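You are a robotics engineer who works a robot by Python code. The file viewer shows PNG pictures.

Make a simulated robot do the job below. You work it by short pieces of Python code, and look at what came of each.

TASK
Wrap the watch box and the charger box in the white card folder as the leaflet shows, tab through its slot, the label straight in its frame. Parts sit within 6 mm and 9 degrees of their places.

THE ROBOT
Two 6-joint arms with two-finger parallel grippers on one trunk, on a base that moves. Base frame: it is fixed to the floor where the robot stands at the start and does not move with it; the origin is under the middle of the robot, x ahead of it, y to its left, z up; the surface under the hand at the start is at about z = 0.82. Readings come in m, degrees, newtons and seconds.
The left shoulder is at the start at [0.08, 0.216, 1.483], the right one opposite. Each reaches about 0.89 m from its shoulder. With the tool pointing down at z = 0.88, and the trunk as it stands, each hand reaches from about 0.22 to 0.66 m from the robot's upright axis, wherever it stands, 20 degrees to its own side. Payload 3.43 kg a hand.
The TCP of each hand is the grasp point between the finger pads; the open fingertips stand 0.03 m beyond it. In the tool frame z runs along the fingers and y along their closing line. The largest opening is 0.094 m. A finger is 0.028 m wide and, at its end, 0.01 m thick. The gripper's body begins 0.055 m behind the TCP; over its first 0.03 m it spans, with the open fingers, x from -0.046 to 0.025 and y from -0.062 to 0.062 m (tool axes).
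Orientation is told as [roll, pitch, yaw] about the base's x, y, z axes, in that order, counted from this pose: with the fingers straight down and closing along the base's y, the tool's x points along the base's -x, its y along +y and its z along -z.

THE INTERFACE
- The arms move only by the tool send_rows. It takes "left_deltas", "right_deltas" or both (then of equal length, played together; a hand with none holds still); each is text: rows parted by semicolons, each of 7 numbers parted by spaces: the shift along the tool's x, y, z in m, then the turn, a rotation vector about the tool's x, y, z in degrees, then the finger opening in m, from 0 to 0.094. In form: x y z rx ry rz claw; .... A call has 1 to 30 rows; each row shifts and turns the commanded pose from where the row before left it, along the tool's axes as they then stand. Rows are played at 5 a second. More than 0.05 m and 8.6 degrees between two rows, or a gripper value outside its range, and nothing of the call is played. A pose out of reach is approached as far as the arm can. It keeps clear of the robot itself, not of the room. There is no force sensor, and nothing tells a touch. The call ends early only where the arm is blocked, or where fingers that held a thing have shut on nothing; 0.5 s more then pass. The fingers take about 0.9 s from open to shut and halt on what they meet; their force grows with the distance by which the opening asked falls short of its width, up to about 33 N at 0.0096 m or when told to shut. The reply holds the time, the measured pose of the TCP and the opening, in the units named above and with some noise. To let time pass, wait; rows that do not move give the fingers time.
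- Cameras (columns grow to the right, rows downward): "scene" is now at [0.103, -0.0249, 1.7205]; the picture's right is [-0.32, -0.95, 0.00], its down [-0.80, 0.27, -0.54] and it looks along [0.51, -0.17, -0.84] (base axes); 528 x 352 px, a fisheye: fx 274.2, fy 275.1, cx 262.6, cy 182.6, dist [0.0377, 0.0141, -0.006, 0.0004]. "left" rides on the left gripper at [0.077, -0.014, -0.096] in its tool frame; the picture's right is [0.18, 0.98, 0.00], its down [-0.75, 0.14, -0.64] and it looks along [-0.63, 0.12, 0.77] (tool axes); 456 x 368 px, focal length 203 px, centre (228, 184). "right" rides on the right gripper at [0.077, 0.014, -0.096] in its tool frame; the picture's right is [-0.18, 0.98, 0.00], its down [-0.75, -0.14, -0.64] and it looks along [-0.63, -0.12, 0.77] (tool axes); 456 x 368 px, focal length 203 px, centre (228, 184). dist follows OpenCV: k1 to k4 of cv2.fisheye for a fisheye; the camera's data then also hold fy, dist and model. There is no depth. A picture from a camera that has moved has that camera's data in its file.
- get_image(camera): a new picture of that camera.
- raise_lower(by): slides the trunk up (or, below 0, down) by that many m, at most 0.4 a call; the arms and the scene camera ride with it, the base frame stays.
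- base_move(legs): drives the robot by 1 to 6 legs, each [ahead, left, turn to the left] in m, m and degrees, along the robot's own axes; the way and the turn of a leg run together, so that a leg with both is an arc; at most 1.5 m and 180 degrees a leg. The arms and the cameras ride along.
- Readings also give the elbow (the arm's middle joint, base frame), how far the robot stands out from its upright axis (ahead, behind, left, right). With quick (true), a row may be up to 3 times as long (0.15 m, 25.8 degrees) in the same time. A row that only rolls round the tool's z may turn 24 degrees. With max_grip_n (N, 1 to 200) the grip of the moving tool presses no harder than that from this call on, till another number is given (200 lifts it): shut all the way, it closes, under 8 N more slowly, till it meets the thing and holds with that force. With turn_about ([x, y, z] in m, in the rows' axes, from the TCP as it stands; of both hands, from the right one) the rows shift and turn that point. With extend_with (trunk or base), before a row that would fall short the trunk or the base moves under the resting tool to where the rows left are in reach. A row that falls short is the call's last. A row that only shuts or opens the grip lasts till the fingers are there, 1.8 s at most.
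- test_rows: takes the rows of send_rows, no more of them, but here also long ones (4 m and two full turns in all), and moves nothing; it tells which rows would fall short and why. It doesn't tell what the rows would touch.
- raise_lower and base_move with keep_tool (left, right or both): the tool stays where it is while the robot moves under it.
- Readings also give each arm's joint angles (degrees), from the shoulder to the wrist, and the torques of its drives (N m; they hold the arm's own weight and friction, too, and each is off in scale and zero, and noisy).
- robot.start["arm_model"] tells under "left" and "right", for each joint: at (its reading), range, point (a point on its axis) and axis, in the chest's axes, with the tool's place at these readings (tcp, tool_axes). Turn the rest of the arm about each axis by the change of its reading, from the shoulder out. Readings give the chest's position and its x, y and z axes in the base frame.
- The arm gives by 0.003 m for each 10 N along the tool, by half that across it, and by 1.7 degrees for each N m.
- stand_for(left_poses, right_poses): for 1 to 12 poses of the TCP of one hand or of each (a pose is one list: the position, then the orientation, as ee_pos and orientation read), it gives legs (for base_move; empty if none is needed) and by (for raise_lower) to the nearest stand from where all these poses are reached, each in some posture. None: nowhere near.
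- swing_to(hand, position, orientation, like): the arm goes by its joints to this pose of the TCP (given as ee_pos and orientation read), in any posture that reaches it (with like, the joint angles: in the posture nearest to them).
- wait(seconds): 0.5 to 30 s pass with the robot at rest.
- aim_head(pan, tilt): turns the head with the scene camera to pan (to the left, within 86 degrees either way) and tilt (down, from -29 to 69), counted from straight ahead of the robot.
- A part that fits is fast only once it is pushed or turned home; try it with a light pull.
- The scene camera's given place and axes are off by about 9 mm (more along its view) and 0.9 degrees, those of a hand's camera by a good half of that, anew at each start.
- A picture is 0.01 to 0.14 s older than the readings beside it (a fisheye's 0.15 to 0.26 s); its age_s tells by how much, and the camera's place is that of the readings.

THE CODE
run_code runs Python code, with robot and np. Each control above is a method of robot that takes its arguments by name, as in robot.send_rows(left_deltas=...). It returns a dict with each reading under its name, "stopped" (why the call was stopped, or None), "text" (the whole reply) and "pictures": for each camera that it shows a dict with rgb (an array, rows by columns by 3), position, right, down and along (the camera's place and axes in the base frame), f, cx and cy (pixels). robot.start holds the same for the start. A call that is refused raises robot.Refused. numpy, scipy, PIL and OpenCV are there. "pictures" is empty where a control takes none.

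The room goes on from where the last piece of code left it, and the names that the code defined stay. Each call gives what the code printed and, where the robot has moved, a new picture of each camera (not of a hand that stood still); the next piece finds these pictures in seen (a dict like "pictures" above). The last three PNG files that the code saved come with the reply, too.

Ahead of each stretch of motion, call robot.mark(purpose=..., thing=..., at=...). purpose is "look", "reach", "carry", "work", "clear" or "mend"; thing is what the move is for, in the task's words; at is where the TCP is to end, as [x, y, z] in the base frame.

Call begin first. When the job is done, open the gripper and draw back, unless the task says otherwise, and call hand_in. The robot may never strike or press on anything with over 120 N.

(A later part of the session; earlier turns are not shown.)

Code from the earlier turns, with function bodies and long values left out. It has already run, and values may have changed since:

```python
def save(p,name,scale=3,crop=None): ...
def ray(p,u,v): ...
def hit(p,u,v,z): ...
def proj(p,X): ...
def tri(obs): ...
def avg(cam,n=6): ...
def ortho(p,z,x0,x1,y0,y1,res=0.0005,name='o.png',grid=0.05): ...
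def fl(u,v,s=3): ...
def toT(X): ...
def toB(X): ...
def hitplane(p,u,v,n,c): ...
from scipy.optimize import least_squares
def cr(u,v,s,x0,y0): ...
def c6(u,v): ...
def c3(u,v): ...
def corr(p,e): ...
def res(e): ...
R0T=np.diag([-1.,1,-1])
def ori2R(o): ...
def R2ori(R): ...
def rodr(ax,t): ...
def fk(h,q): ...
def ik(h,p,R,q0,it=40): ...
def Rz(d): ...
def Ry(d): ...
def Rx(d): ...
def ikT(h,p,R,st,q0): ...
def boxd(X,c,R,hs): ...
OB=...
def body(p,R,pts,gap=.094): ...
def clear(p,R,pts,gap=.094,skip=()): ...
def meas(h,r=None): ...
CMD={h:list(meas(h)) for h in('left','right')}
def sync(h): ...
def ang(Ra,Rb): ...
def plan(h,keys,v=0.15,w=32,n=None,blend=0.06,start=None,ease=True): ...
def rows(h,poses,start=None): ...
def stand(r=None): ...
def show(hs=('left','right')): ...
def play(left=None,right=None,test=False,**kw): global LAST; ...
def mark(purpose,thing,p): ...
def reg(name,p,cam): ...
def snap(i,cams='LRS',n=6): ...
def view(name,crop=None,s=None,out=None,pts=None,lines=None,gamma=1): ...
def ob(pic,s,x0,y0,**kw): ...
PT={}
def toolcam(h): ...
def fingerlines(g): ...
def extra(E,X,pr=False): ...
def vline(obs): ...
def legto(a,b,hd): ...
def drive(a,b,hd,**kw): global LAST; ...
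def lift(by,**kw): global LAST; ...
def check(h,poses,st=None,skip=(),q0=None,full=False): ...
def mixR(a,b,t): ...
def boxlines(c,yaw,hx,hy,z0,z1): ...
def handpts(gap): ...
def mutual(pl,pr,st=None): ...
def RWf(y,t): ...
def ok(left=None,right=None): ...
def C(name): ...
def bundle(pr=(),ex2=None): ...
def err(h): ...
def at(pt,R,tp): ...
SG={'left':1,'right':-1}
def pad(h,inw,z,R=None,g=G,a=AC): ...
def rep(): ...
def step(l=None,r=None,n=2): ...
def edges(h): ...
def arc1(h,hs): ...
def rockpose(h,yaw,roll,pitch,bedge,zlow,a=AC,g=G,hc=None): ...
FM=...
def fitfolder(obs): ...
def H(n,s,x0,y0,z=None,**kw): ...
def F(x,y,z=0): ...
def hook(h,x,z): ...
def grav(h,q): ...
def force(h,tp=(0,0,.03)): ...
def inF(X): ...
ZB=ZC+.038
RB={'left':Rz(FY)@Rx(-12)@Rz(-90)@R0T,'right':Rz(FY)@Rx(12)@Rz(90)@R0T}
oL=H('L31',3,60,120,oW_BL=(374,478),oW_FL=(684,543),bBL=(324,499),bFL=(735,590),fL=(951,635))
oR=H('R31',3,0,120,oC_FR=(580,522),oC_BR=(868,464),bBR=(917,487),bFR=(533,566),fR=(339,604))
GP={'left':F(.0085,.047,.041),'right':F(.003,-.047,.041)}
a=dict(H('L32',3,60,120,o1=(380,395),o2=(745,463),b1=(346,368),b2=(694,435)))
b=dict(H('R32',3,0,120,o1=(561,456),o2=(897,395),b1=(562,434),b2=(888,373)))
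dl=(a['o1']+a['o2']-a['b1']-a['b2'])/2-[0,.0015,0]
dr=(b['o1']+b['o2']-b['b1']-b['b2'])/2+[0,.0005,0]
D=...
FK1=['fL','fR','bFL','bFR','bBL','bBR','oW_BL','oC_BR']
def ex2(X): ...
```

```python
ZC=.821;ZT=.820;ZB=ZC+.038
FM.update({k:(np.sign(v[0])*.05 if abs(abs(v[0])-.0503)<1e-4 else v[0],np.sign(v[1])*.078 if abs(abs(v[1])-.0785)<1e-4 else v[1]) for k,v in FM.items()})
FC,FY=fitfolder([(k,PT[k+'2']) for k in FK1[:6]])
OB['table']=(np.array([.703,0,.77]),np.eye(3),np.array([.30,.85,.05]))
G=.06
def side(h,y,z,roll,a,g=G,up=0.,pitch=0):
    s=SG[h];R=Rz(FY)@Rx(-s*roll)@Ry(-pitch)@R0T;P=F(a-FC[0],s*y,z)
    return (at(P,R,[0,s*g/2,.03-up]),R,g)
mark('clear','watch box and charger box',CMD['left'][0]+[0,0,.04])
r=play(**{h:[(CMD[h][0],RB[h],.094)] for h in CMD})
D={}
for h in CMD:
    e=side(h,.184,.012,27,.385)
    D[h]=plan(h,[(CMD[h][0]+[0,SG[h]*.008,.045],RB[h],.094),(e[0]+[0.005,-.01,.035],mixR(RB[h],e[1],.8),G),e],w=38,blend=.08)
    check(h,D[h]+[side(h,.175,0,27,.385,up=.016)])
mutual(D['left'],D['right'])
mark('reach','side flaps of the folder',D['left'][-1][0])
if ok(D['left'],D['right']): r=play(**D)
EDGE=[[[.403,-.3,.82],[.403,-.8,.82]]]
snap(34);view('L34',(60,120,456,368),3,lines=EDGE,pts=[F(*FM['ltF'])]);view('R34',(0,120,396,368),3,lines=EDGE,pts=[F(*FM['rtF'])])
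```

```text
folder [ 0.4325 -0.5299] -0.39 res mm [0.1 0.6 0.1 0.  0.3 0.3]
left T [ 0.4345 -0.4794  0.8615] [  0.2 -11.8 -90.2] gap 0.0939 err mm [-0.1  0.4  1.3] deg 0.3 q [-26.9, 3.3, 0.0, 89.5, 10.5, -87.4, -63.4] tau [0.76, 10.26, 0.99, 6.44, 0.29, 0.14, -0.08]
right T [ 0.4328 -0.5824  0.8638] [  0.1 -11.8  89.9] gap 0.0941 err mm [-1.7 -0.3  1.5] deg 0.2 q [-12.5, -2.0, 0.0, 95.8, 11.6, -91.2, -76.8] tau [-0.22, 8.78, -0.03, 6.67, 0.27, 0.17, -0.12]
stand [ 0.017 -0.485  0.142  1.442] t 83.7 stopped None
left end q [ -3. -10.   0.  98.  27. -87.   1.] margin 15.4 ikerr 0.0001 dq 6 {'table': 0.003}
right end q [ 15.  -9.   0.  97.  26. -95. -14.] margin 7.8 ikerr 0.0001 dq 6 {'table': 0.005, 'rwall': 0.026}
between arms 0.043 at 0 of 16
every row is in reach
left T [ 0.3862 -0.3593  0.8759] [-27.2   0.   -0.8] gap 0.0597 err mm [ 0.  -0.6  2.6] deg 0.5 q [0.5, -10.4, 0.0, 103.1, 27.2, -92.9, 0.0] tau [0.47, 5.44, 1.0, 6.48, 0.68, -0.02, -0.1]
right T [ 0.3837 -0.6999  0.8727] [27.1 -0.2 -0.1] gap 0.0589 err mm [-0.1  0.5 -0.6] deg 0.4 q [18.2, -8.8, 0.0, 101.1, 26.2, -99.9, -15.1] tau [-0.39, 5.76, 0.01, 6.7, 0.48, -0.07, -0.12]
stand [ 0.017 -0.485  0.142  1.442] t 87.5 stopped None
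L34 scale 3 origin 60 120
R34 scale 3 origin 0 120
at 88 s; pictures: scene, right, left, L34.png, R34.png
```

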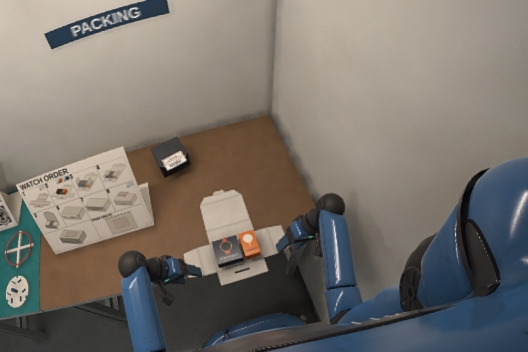

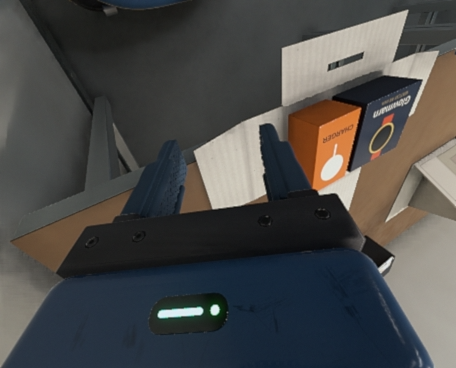

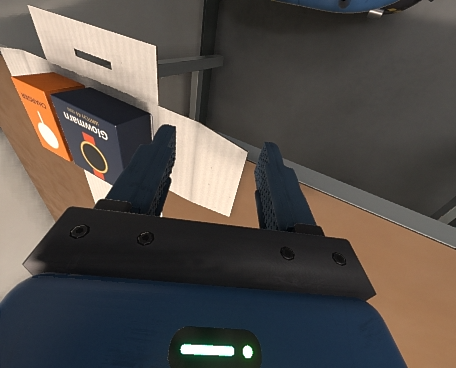

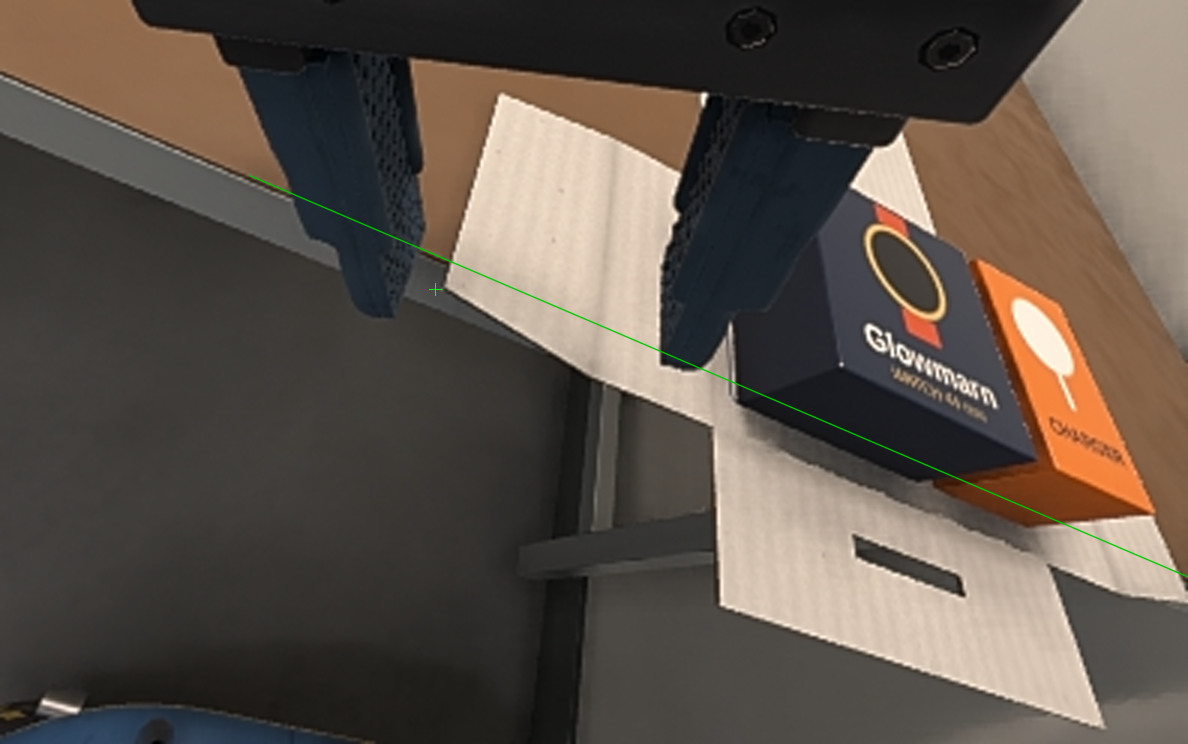

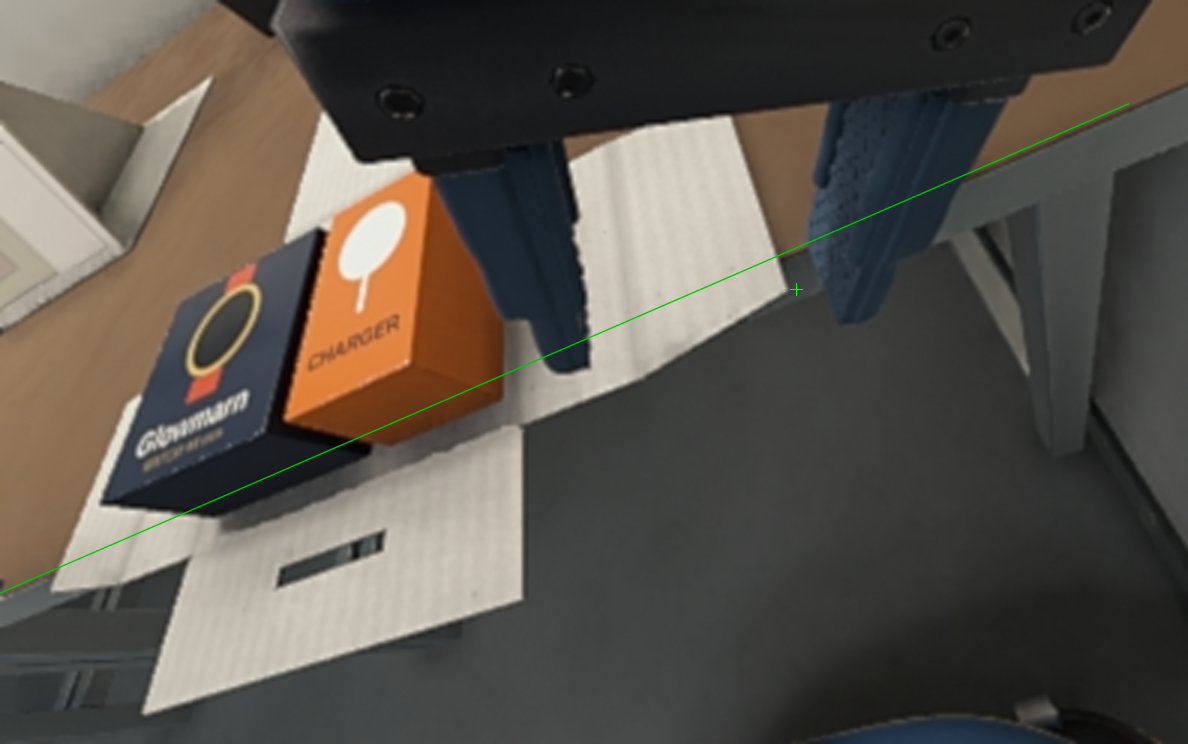

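```python
E0={h:err(h) for h in CMD}
def arcp(h,r,th,roll=27,a=.386,up=.016,g=G):
    p,R,g=side(h,.078+r*np.cos(np.radians(th)),r*np.sin(np.radians(th)),roll,a,up=up,g=g);return (p-E0[h]*.7,R,g)
D={}
for h in CMD:
    k=[side(h,.182,.003,27,.386),side(h,.179,-.008,27,.386),side(h,.173,-.0143,27,.386)]
    D[h]=[(p-E0[h]*.7,R,g) for p,R,g in k]+[arcp(h,*x) for x in[(.095,0),(.0935,3),(.0925,8),(.092,14),(.0915,21),(.091,28),(.091,33)]]
mark('work','side flaps of the folder',D['left'][-1][0])
r=play(**D);rep()
snap(35);view('L35',(60,120,456,368),3,lines=EDGE,pts=[F(*FM['bFL'])]);view('R35',(0,120,396,368),3,lines=EDGE,pts=[F(*FM['bFR'])])
```

```text
left T [ 0.386  -0.3958  0.8978] [-26.9  -0.2  -0.6] gap 0.0601 err mm [-0.9 -0.6  2.9] deg 0.3 q [-6.9, -10.2, 0.0, 107.0, 26.7, -93.2, 8.5] tau [0.64, 6.25, 0.95, 6.4, 0.94, 0.17, -0.06]
right T [ 0.3839 -0.6643  0.8981] [27.  -0.3 -0.1] gap 0.0591 err mm [-1.3 -0.4  1. ] deg 0.4 q [11.6, -10.4, 0.0, 107.1, 27.0, -100.9, -7.2] tau [-0.35, 5.75, -0.15, 6.22, 0.81, -0.11, -0.17]
stand [ 0.017 -0.485  0.142  1.442] t 89.9 stopped None
left pad [ 0.3863 -0.3826  0.8575] push [ 0.1 -1.3 -0. ]
right pad [ 0.3841 -0.677   0.858 ] push [-0.7  1.   0.5]
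L35 scale 3 origin 60 120
R35 scale 3 origin 0 120
at 90 s; pictures: scene, right, left, L35.png, R35.png
```

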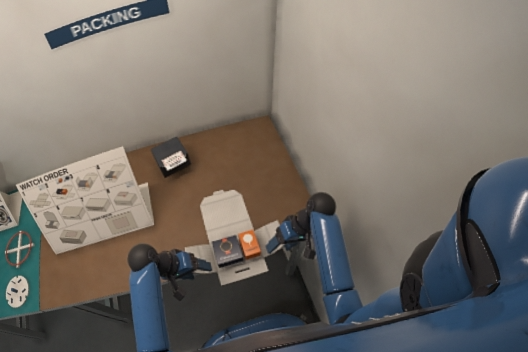

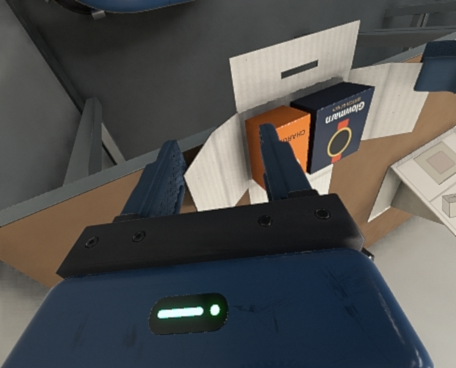

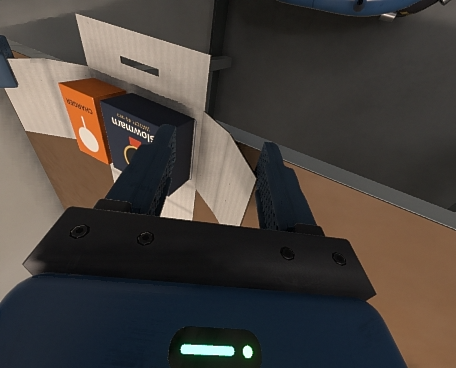

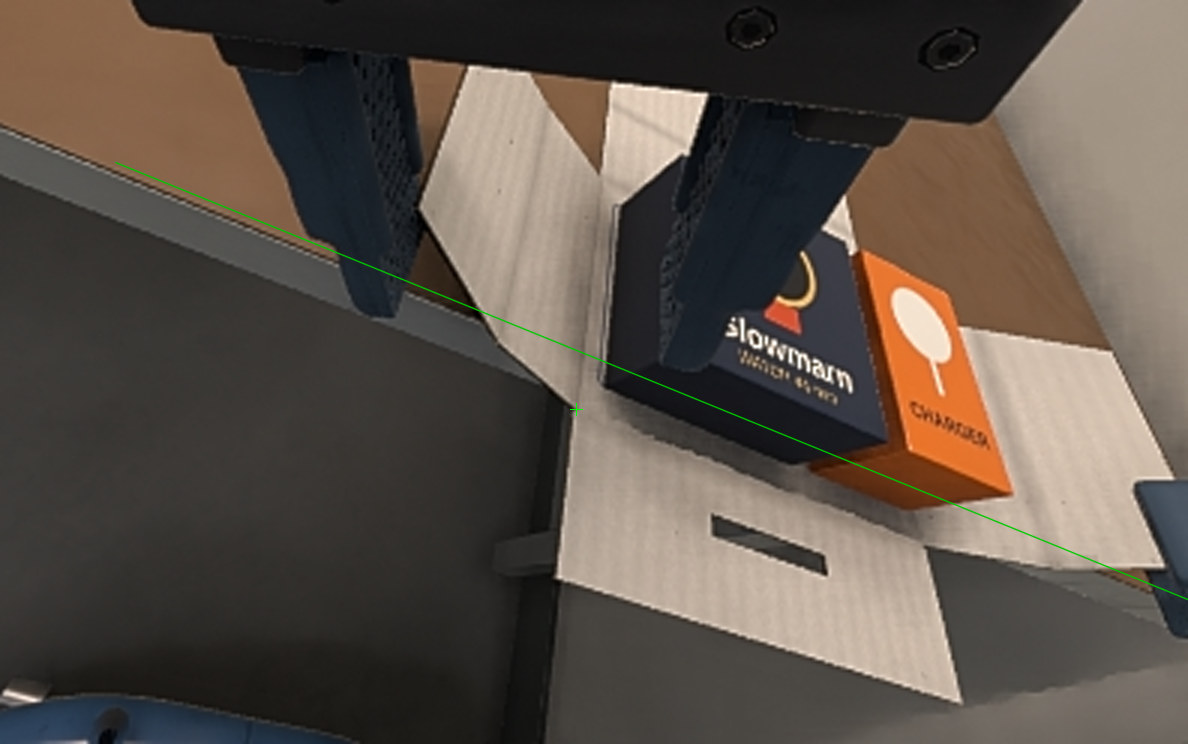

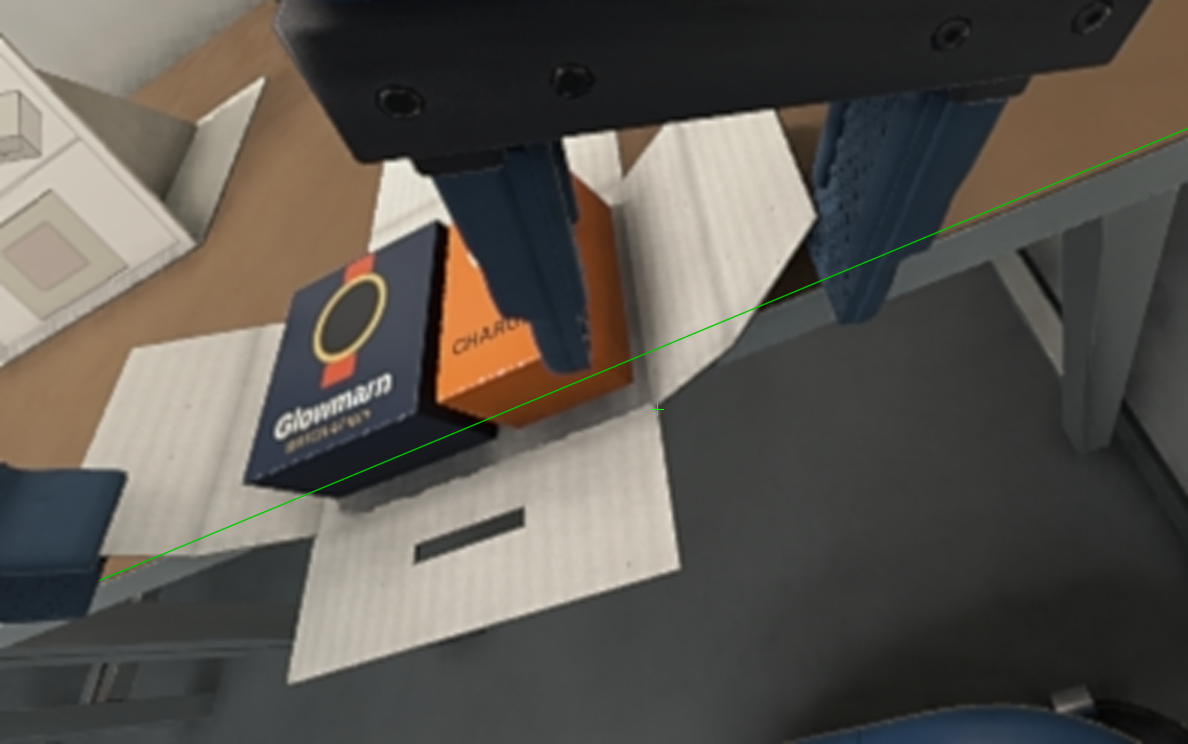

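```python
ST=dict(a=FC[0],b=FC[1],yaw=FY,lw=25.,lt=25.,rw=25.,rt=25.,fw=0.,bw=0.,lid=0.,tk=0.,tab=0.,pitch=0.,roll=0.,dz=0.)
DIM=dict(hx=.05,hy=.078,w=.0435,t=.051,f=.0463,bw=.0475,lid=.1055,tk=.028,tab=.0115)
def model(S):
    d=DIM;hx,hy=d['hx'],d['hy'];P={};u=lambda t:np.array([np.cos(np.radians(t)),np.sin(np.radians(t))])
    for n,s in(('L',1),('R',-1)):
        m=n.lower();P['bF'+n]=(-hx,s*hy,0);P['bB'+n]=(hx,s*hy,0)
        w=np.array([hy,0])+d['w']*u(S[m+'w']);t=w+d['t']*u(S[m+'w']+S[m+'t'])
        for e,x in(('F',-1),('B',1)): P[m+'w'+e]=(x*hx,s*w[0],w[1]);P[m+'t'+e]=(x*.0413,s*t[0],t[1])
        f=u(S['fw']);P['f'+n]=(-hx-d['f']*f[0],s*hy,d['f']*f[1])
        for k,r_ in((('sl1','sl2')[s<0],.022),(('sl4','sl3')[s<0],.0157)): P[k]=(-hx-r_*f[0],s*.0243,r_*f[1])
        q=np.array([hx,0]);t_=0
        for k,yy in(('bw',hy),('lid',hy),('tk',.0563),('tab',.017)):
            t_+=S[k];q=q+d[k]*u(t_);P[k+n]=(q[0],s*yy,q[1])
            if k=='tk': P['tab'+n+'0']=(q[0],s*.0222,q[1])
    Rm=Rz(S['yaw'])@Ry(S['pitch'])@Rx(S['roll']);c=np.array([S['a'],S['b'],ZC+S['dz']])
    return {k:c+Rm@np.array(v) for k,v in P.items()}
LOOPS=['bFL bFR bBR bBL bFL lwF ltF ltB lwB bBL','lwF lwB','bFR rwF rtF rtB rwB bBR','rwF rwB','bFL fL fR bFR','sl1 sl2 sl3 sl4 sl1','bBL bwL lidL tkL tkR lidR bwR bBR','bwL bwR','lidL lidR','tabL0 tabL tabR tabR0']
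def wire(S=None):
    P=model(S or ST);return [[P[k] for k in l.split()] for l in LOOPS]
def O(n,s,x0,y0,**kw): return [(n,k,cr(*uv,s,x0,y0)) for k,uv in kw.items()]
def fit(obs,free):
    free=free.split();sc=np.array([.01 if k in('a','b','dz') else 10 for k in free]);x0=np.array([ST[k] for k in free]);cs={n:C(n) for n,_,_ in obs}
    def f(x):
        P=model({**ST,**dict(zip(free,x))});return np.r_[np.concatenate([proj(cs[n],P[k])[0]-uv for n,k,uv in obs]),(x-x0)/sc*.05]
    r=least_squares(f,x0,x_scale=sc,loss='soft_l1');ST.update(zip(free,map(float,r.x)))
    print({k:round(ST[k],4 if k in('a','b','dz') else 1) for k in free});print({n+k:round(float(e),1) for (n,k,_),e in zip(obs,np.linalg.norm(r.fun[:2*len(obs)].reshape(-1,2),axis=1))})
fit(O('L35',3,60,120,ltF=(419,207),lwF=(500,342),bFL=(574,408),fL=(555,577),fR=(962,703),bFR=(926,546),rwF=(1040,567),rtB=(1113,351),bBL=(600,174))+O('R35',3,0,120,rtF=(817,216),rwF=(733,345),bFR=(657,406),fR=(681,568),fL=(287,685),bFL=(314,536),lwF=(198,555),ltB=(131,349),bBR=(624,177)),'a b yaw lw lt rw rt fw')
```

```text
{'a': 0.4331, 'b': -0.5293, 'yaw': -0.3, 'lw': 29.3, 'lt': 10.8, 'rw': 27.2, 'rt': 13.2, 'fw': -0.3}
{'L35ltF': 2.7, 'L35lwF': 0.5, 'L35bFL': 0.4, 'L35fL': 0.3, 'L35fR': 0.6, 'L35bFR': 0.9, 'L35rwF': 4.6, 'L35rtB': 0.9, 'L35bBL': 0.2, 'R35rtF': 0.5, 'R35rwF': 1.4, 'R35bFR': 0.7, 'R35fR': 0.3, 'R35fL': 0.9, 'R35bFL': 0.7, 'R35lwF': 1.3, 'R35ltB': 0.5, 'R35bBR': 1.9}
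at 90 s; pictures: none, as the robot has not moved
```

```python
seq=[(.078,33,.387,.06),(.073,42,.388,.06),(.066,52,.389,.06),(.057,62,.390,.056),(.048,72,.391,.052),(.041,82,.392,.052),(.038,91,.392,.052),(.038,97,.392,.052)]
D={h:[arcp(h,r_,t_,a=a_,up=0,g=g_) for r_,t_,a_,g_ in seq] for h in CMD}
for h in D: check(h,D[h]);print(D[h][0][0]-CMD[h][0])
mutual(D['left'],D['right'])
mark('work','side flaps of the folder',D['left'][-1][0])
if ok(D['left'],D['right']): r=play(**D);rep()
snap(36);view('L36',(60,80,456,368),3);view('R36',(0,80,396,368),3)
```

```text
left end q [-19.  -7.   0. 103.  25. -88.  20.] margin 21.1 ikerr 0.0001 dq 3 {'table': 0.033}
[ 0.001  -0.0036  0.0072]
right end q [ -2. -10.   0. 107.  27. -95.   6.] margin 13.2 ikerr 0.0001 dq 3 {'table': 0.036, 'rwall': 0.067}
[0.001  0.0036 0.0072]
between arms 0.041 at 7 of 8
every row is in reach
left T [ 0.3926 -0.4619  0.8999] [-25.9  -0.1   0.1] gap 0.0527 err mm [0.2 3.4 4.4] deg 1.2 q [-19.4, -6.8, 0.0, 104.7, 24.3, -88.8, 20.7] tau [-4.49, 5.74, 0.54, 3.67, 2.48, 0.84, -0.06]
right T [ 0.3896 -0.5932  0.8994] [26.8  0.  -0.4] gap 0.0522 err mm [-2.   0.6  1.7] deg 0.2 q [-2.4, -10.2, 0.0, 107.1, 27.0, -94.9, 6.0] tau [-1.02, 6.21, 0.01, 6.1, 0.85, 0.54, -0.11]
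stand [ 0.015 -0.484  0.178  1.442] t 91.8 stopped None
left pad [ 0.3927 -0.4513  0.8614] push [ -0.4 -15.  -11.2]
right pad [ 0.3896 -0.6029  0.8609] push [ 1.3  2.7 -2.1]
L36 scale 3 origin 60 80
R36 scale 3 origin 0 80
at 92 s; pictures: scene, right, left, L36.png, R36.png
```

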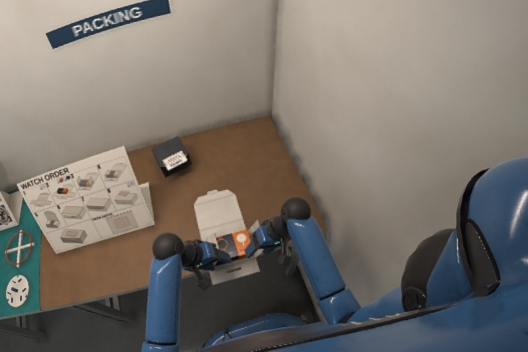

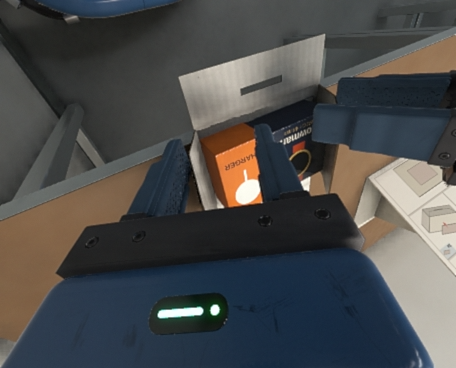

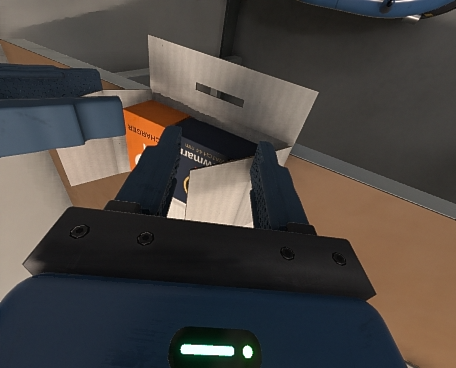

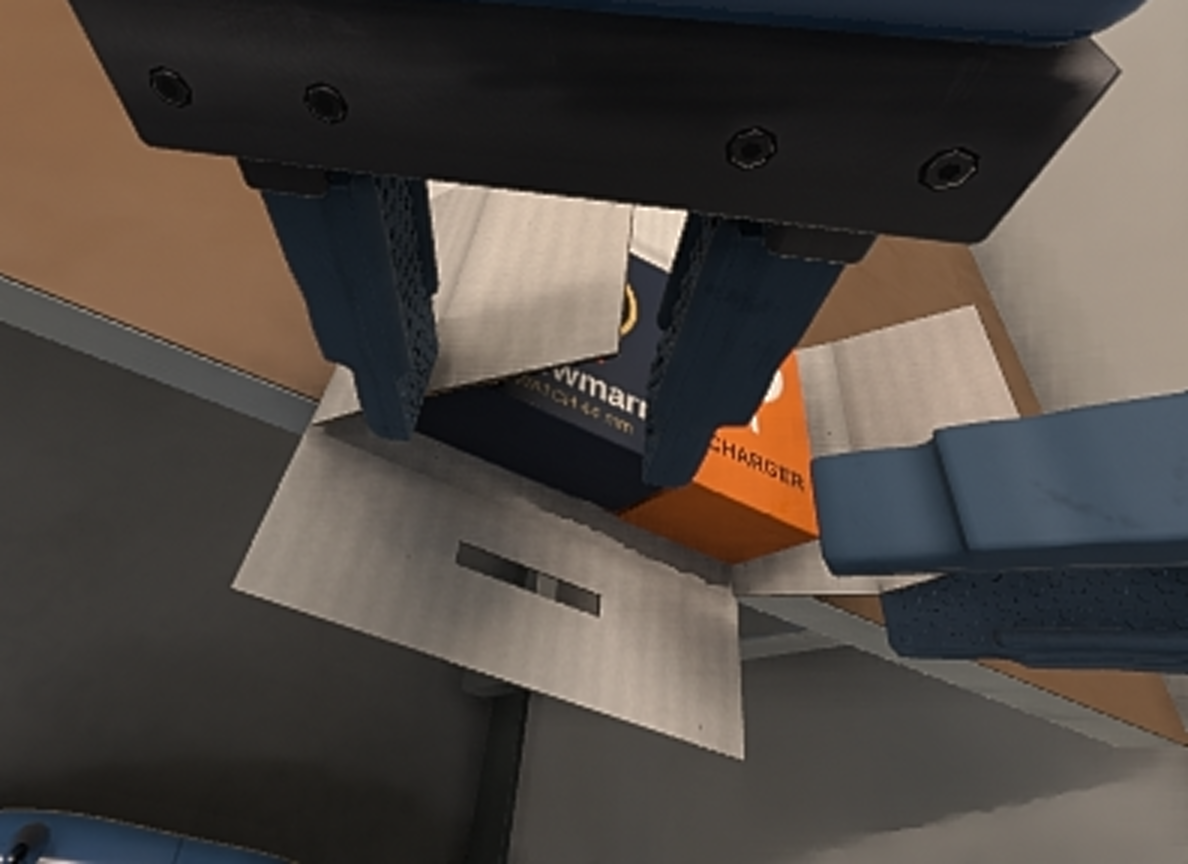

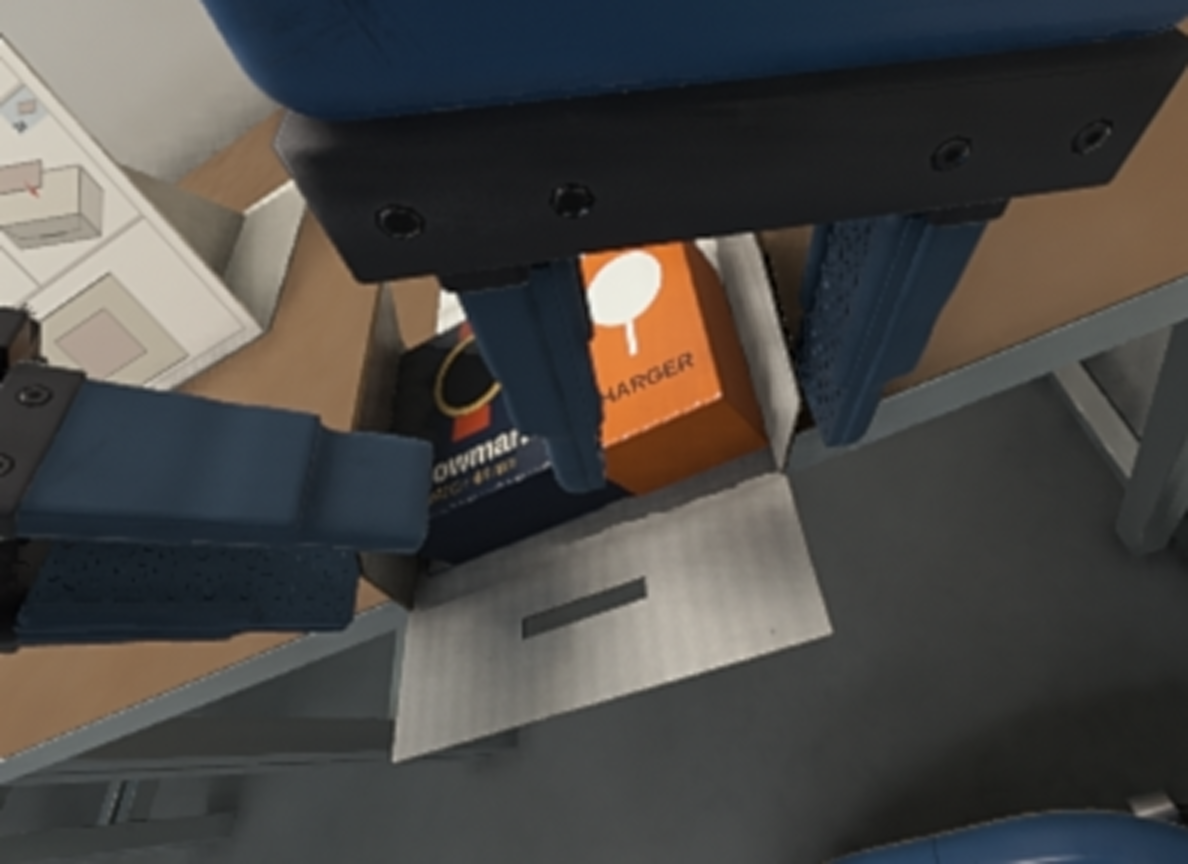

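```python
ST.update(lw=115,lt=0,rw=70,rt=0,b=-.51)
fit(O('L36',3,60,80,ltF=(617,351),bFL=(313,424),fL=(231,586),fR=(745,760),bFR=(738,595),rtB=(974,305),sl1=(456,561),sl2=(600,616))+O('R36',3,0,80,bFR=(785,472),fR=(833,632),fL=(391,764),bFL=(411,611),ltB=(380,282),sl1=(522,640),sl2=(647,596)),'a b yaw lw lt rw fw')
FC=np.array([ST['a'],ST['b']]);FY=ST['yaw']
for k,X in H('L36',3,60,80,wFLb=(418,432),cFRb=(731,563))+H('L36',3,60,80,z=ZB,cFR=(818,538))+H('R36',3,0,80,cFRb=(767,444),wFLb=(449,566))+H('R36',3,0,80,z=ZB,cFR=(723,397)): print(k,inF(X))
view('L36',(60,80,456,368),3,lines=wire());view('S36',(170,180,310,300),8,lines=wire())
```

```text
{'a': 0.441, 'b': -0.5058, 'yaw': -0.9, 'lw': 117.3, 'lt': 14.1, 'rw': 70.6, 'fw': 2.1}
{'L36ltF': 0.9, 'L36bFL': 2.3, 'L36fL': 1.0, 'L36fR': 1.2, 'L36bFR': 0.6, 'L36rtB': 2.5, 'L36sl1': 0.3, 'L36sl2': 0.4, 'R36bFR': 0.6, 'R36fR': 0.1, 'R36fL': 0.3, 'R36bFL': 1.2, 'R36ltB': 4.1, 'R36sl1': 0.8, 'R36sl2': 0.5}
wFLb [-0.0389  0.046   0.    ]
cFRb [-0.0392 -0.0761  0.    ]
cFR [-0.0398 -0.0761  0.038 ]
cFRb [-0.0384 -0.0746  0.    ]
wFLb [-0.0373  0.0601  0.    ]
cFR [-0.0385 -0.0755  0.038 ]
L36 scale 3 origin 60 80
S36 scale 8 origin 170 180
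at 92 s; pictures: L36.png, S36.png
```

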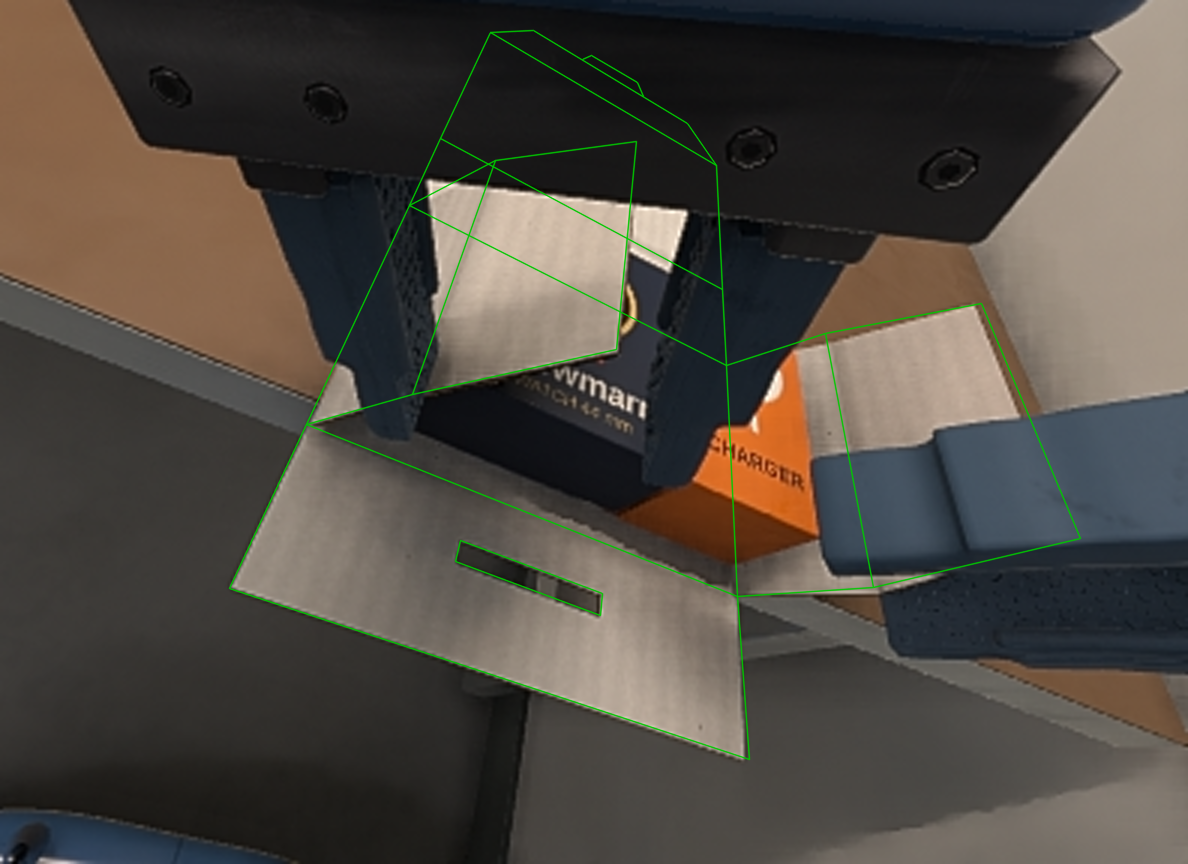

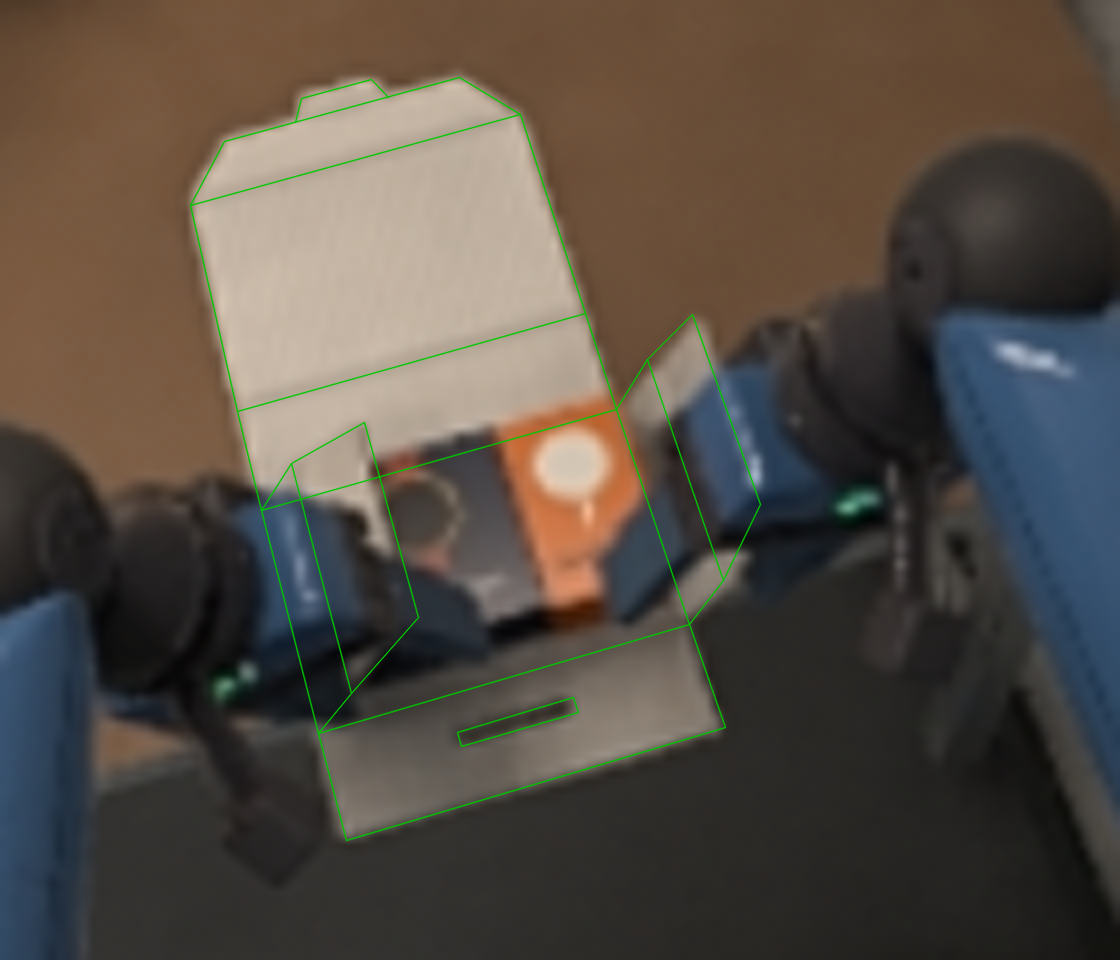

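```python
pr=[arcp('right',.038,t_,a=.396,up=0,g=.046) for t_ in(74,82,89,94)]
c=CMD['left'];pl=[tuple(c)]*4+[(c[0]+np.array(d)/1000,c[1],g_) for d,g_ in[((0,4,2),.052),((0,10,3),.056),((0,17,4),.062),((0,24,4),.068),((0,28,4),.072)]]
mutual(pl,pr)
mark('mend','side flaps of the folder',pl[-1][0])
if ok(pl,pr): r=play(left=pl,right=pr);rep()
snap(37);view('L37',(60,80,456,368),3);view('R37',(0,80,396,368),3)
```

```text
between arms 0.024 at 3 of 9
every row is in reach
left T [ 0.3892 -0.4393  0.9014] [-27.   -0.2  -0.4] gap 0.0726 err mm [-3.2 -1.9  1.9] deg 0.2 q [-14.9, -8.3, 0.0, 105.9, 25.9, -90.3, 16.1] tau [0.56, 7.29, 0.85, 6.11, 0.58, 0.16, -0.08]
right T [ 0.3945 -0.5742  0.8969] [26.9  0.1 -0.9] gap 0.0462 err mm [-0.4 -0.2  0.4] deg 0.1 q [-6.4, -9.5, 0.0, 106.3, 26.7, -92.7, 9.8] tau [-0.72, 6.01, 0.18, 6.78, 0.75, 0.24, -0.11]
stand [ 0.018 -0.485  0.142  1.443] t 94.1 stopped None
left pad [ 0.3895 -0.4206  0.8582] push [ 0.2 -0.3 -1. ]
right pad [ 0.3944 -0.5812  0.8597] push [-0.2  0.7  0.6]
L37 scale 3 origin 60 80
R37 scale 3 origin 0 80
at 94 s; pictures: scene, right, left, L37.png, R37.png
```

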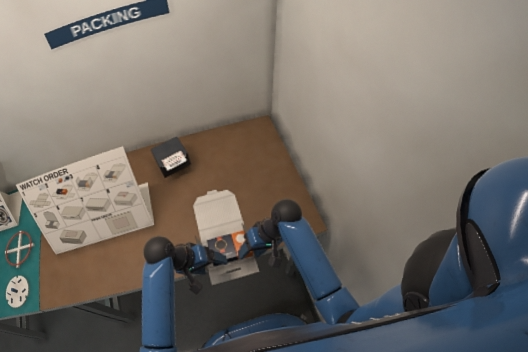

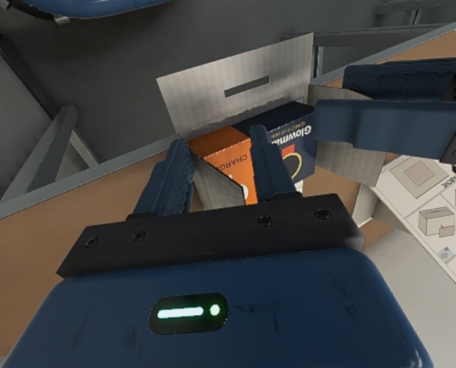

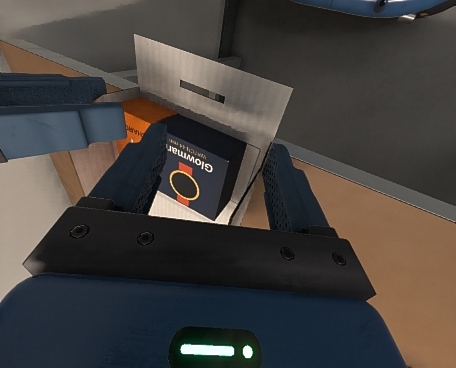

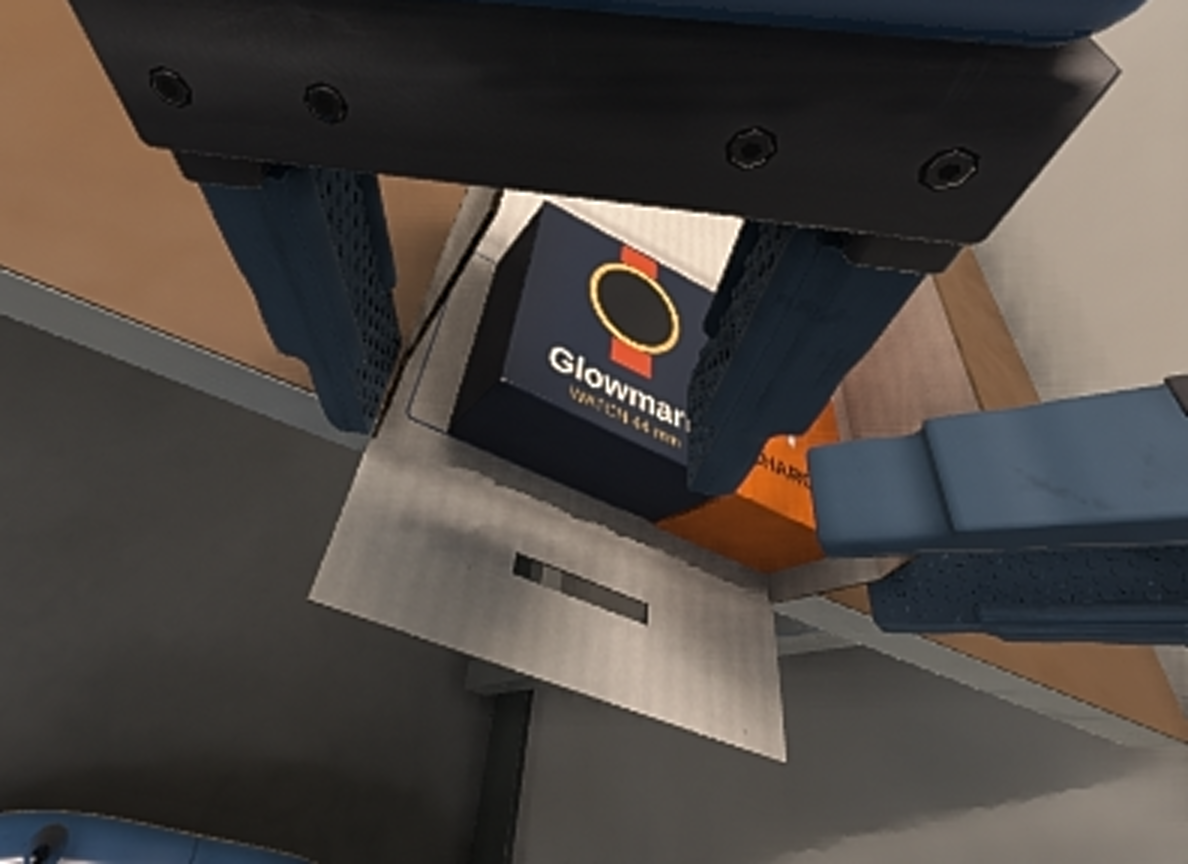

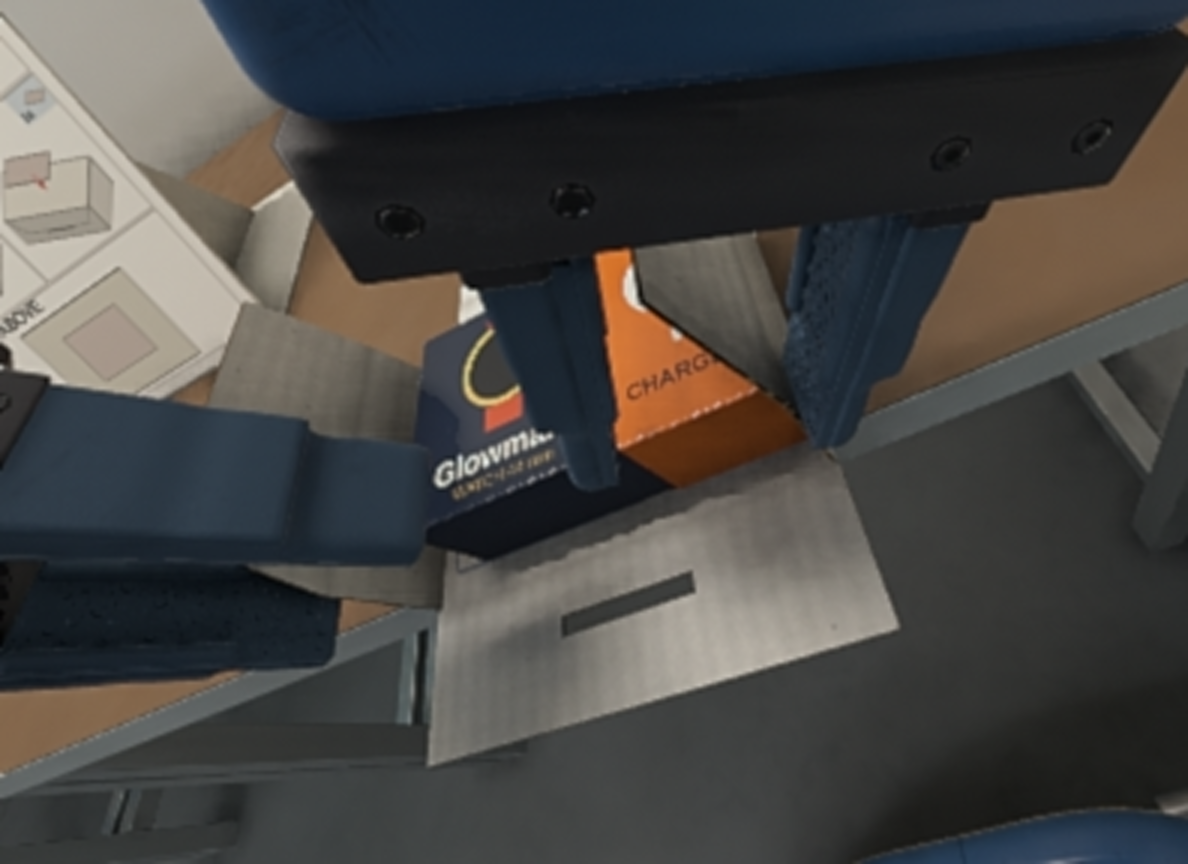

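```python
ST.update(lw=80,lt=0,rw=92,rt=0)
fit(O('L37',3,60,80,ltF=(495,214),bFL=(374,436),fL=(307,598),fR=(787,764),bFR=(772,601),sl1=(512,573),sl2=(649,624))+O('R37',3,0,80,fR=(900,628),fL=(427,767),bFL=(440,609),ltB=(243,302),sl1=(561,637),sl2=(696,591),rtF=(643,299),bFR=(838,460)),'a b yaw lw lt rw rt fw')
FC=np.array([ST['a'],ST['b']]);FY=ST['yaw']
for k,X in H('L37',3,60,80,wFLb=(448,434),wBLb=(497,263),cFRb=(766,572),oFL=(406,417))+H('L37',3,60,80,z=ZB,wFL=(502,379),wBL=(545,202))+H('R37',3,0,80,wFLb=(486,560)): print(k,inF(X))
view('R37',(0,80,396,368),3,lines=wire());view('L37',(130,120,290,250),8,gamma=.6)
```

```text
{'a': 0.4424, 'b': -0.503, 'yaw': -1.1, 'lw': 78.3, 'lt': 15.5, 'rw': 92.9, 'rt': 9.5, 'fw': 1.5}
{'L37ltF': 1.0, 'L37bFL': 1.6, 'L37fL': 0.5, 'L37fR': 1.5, 'L37bFR': 0.6, 'L37sl1': 1.0, 'L37sl2': 1.1, 'R37fR': 0.4, 'R37fL': 0.7, 'R37bFL': 1.6, 'R37ltB': 1.3, 'R37sl1': 0.9, 'R37sl2': 0.4, 'R37rtF': 0.0, 'R37bFR': 0.9}
wFLb [-0.0389  0.0548  0.    ]
wBLb [0.04   0.0551 0.    ]
cFRb [-0.0397 -0.0763  0.    ]
oFL [-0.0392  0.0694  0.    ]
wFL [-0.0375  0.0546  0.038 ]
wBL [0.0403 0.0546 0.038 ]
wFLb [-0.0371  0.0572  0.    ]
R37 scale 3 origin 0 80
L37 scale 8 origin 130 120
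at 94 s; pictures: R37.png, L37.png
```

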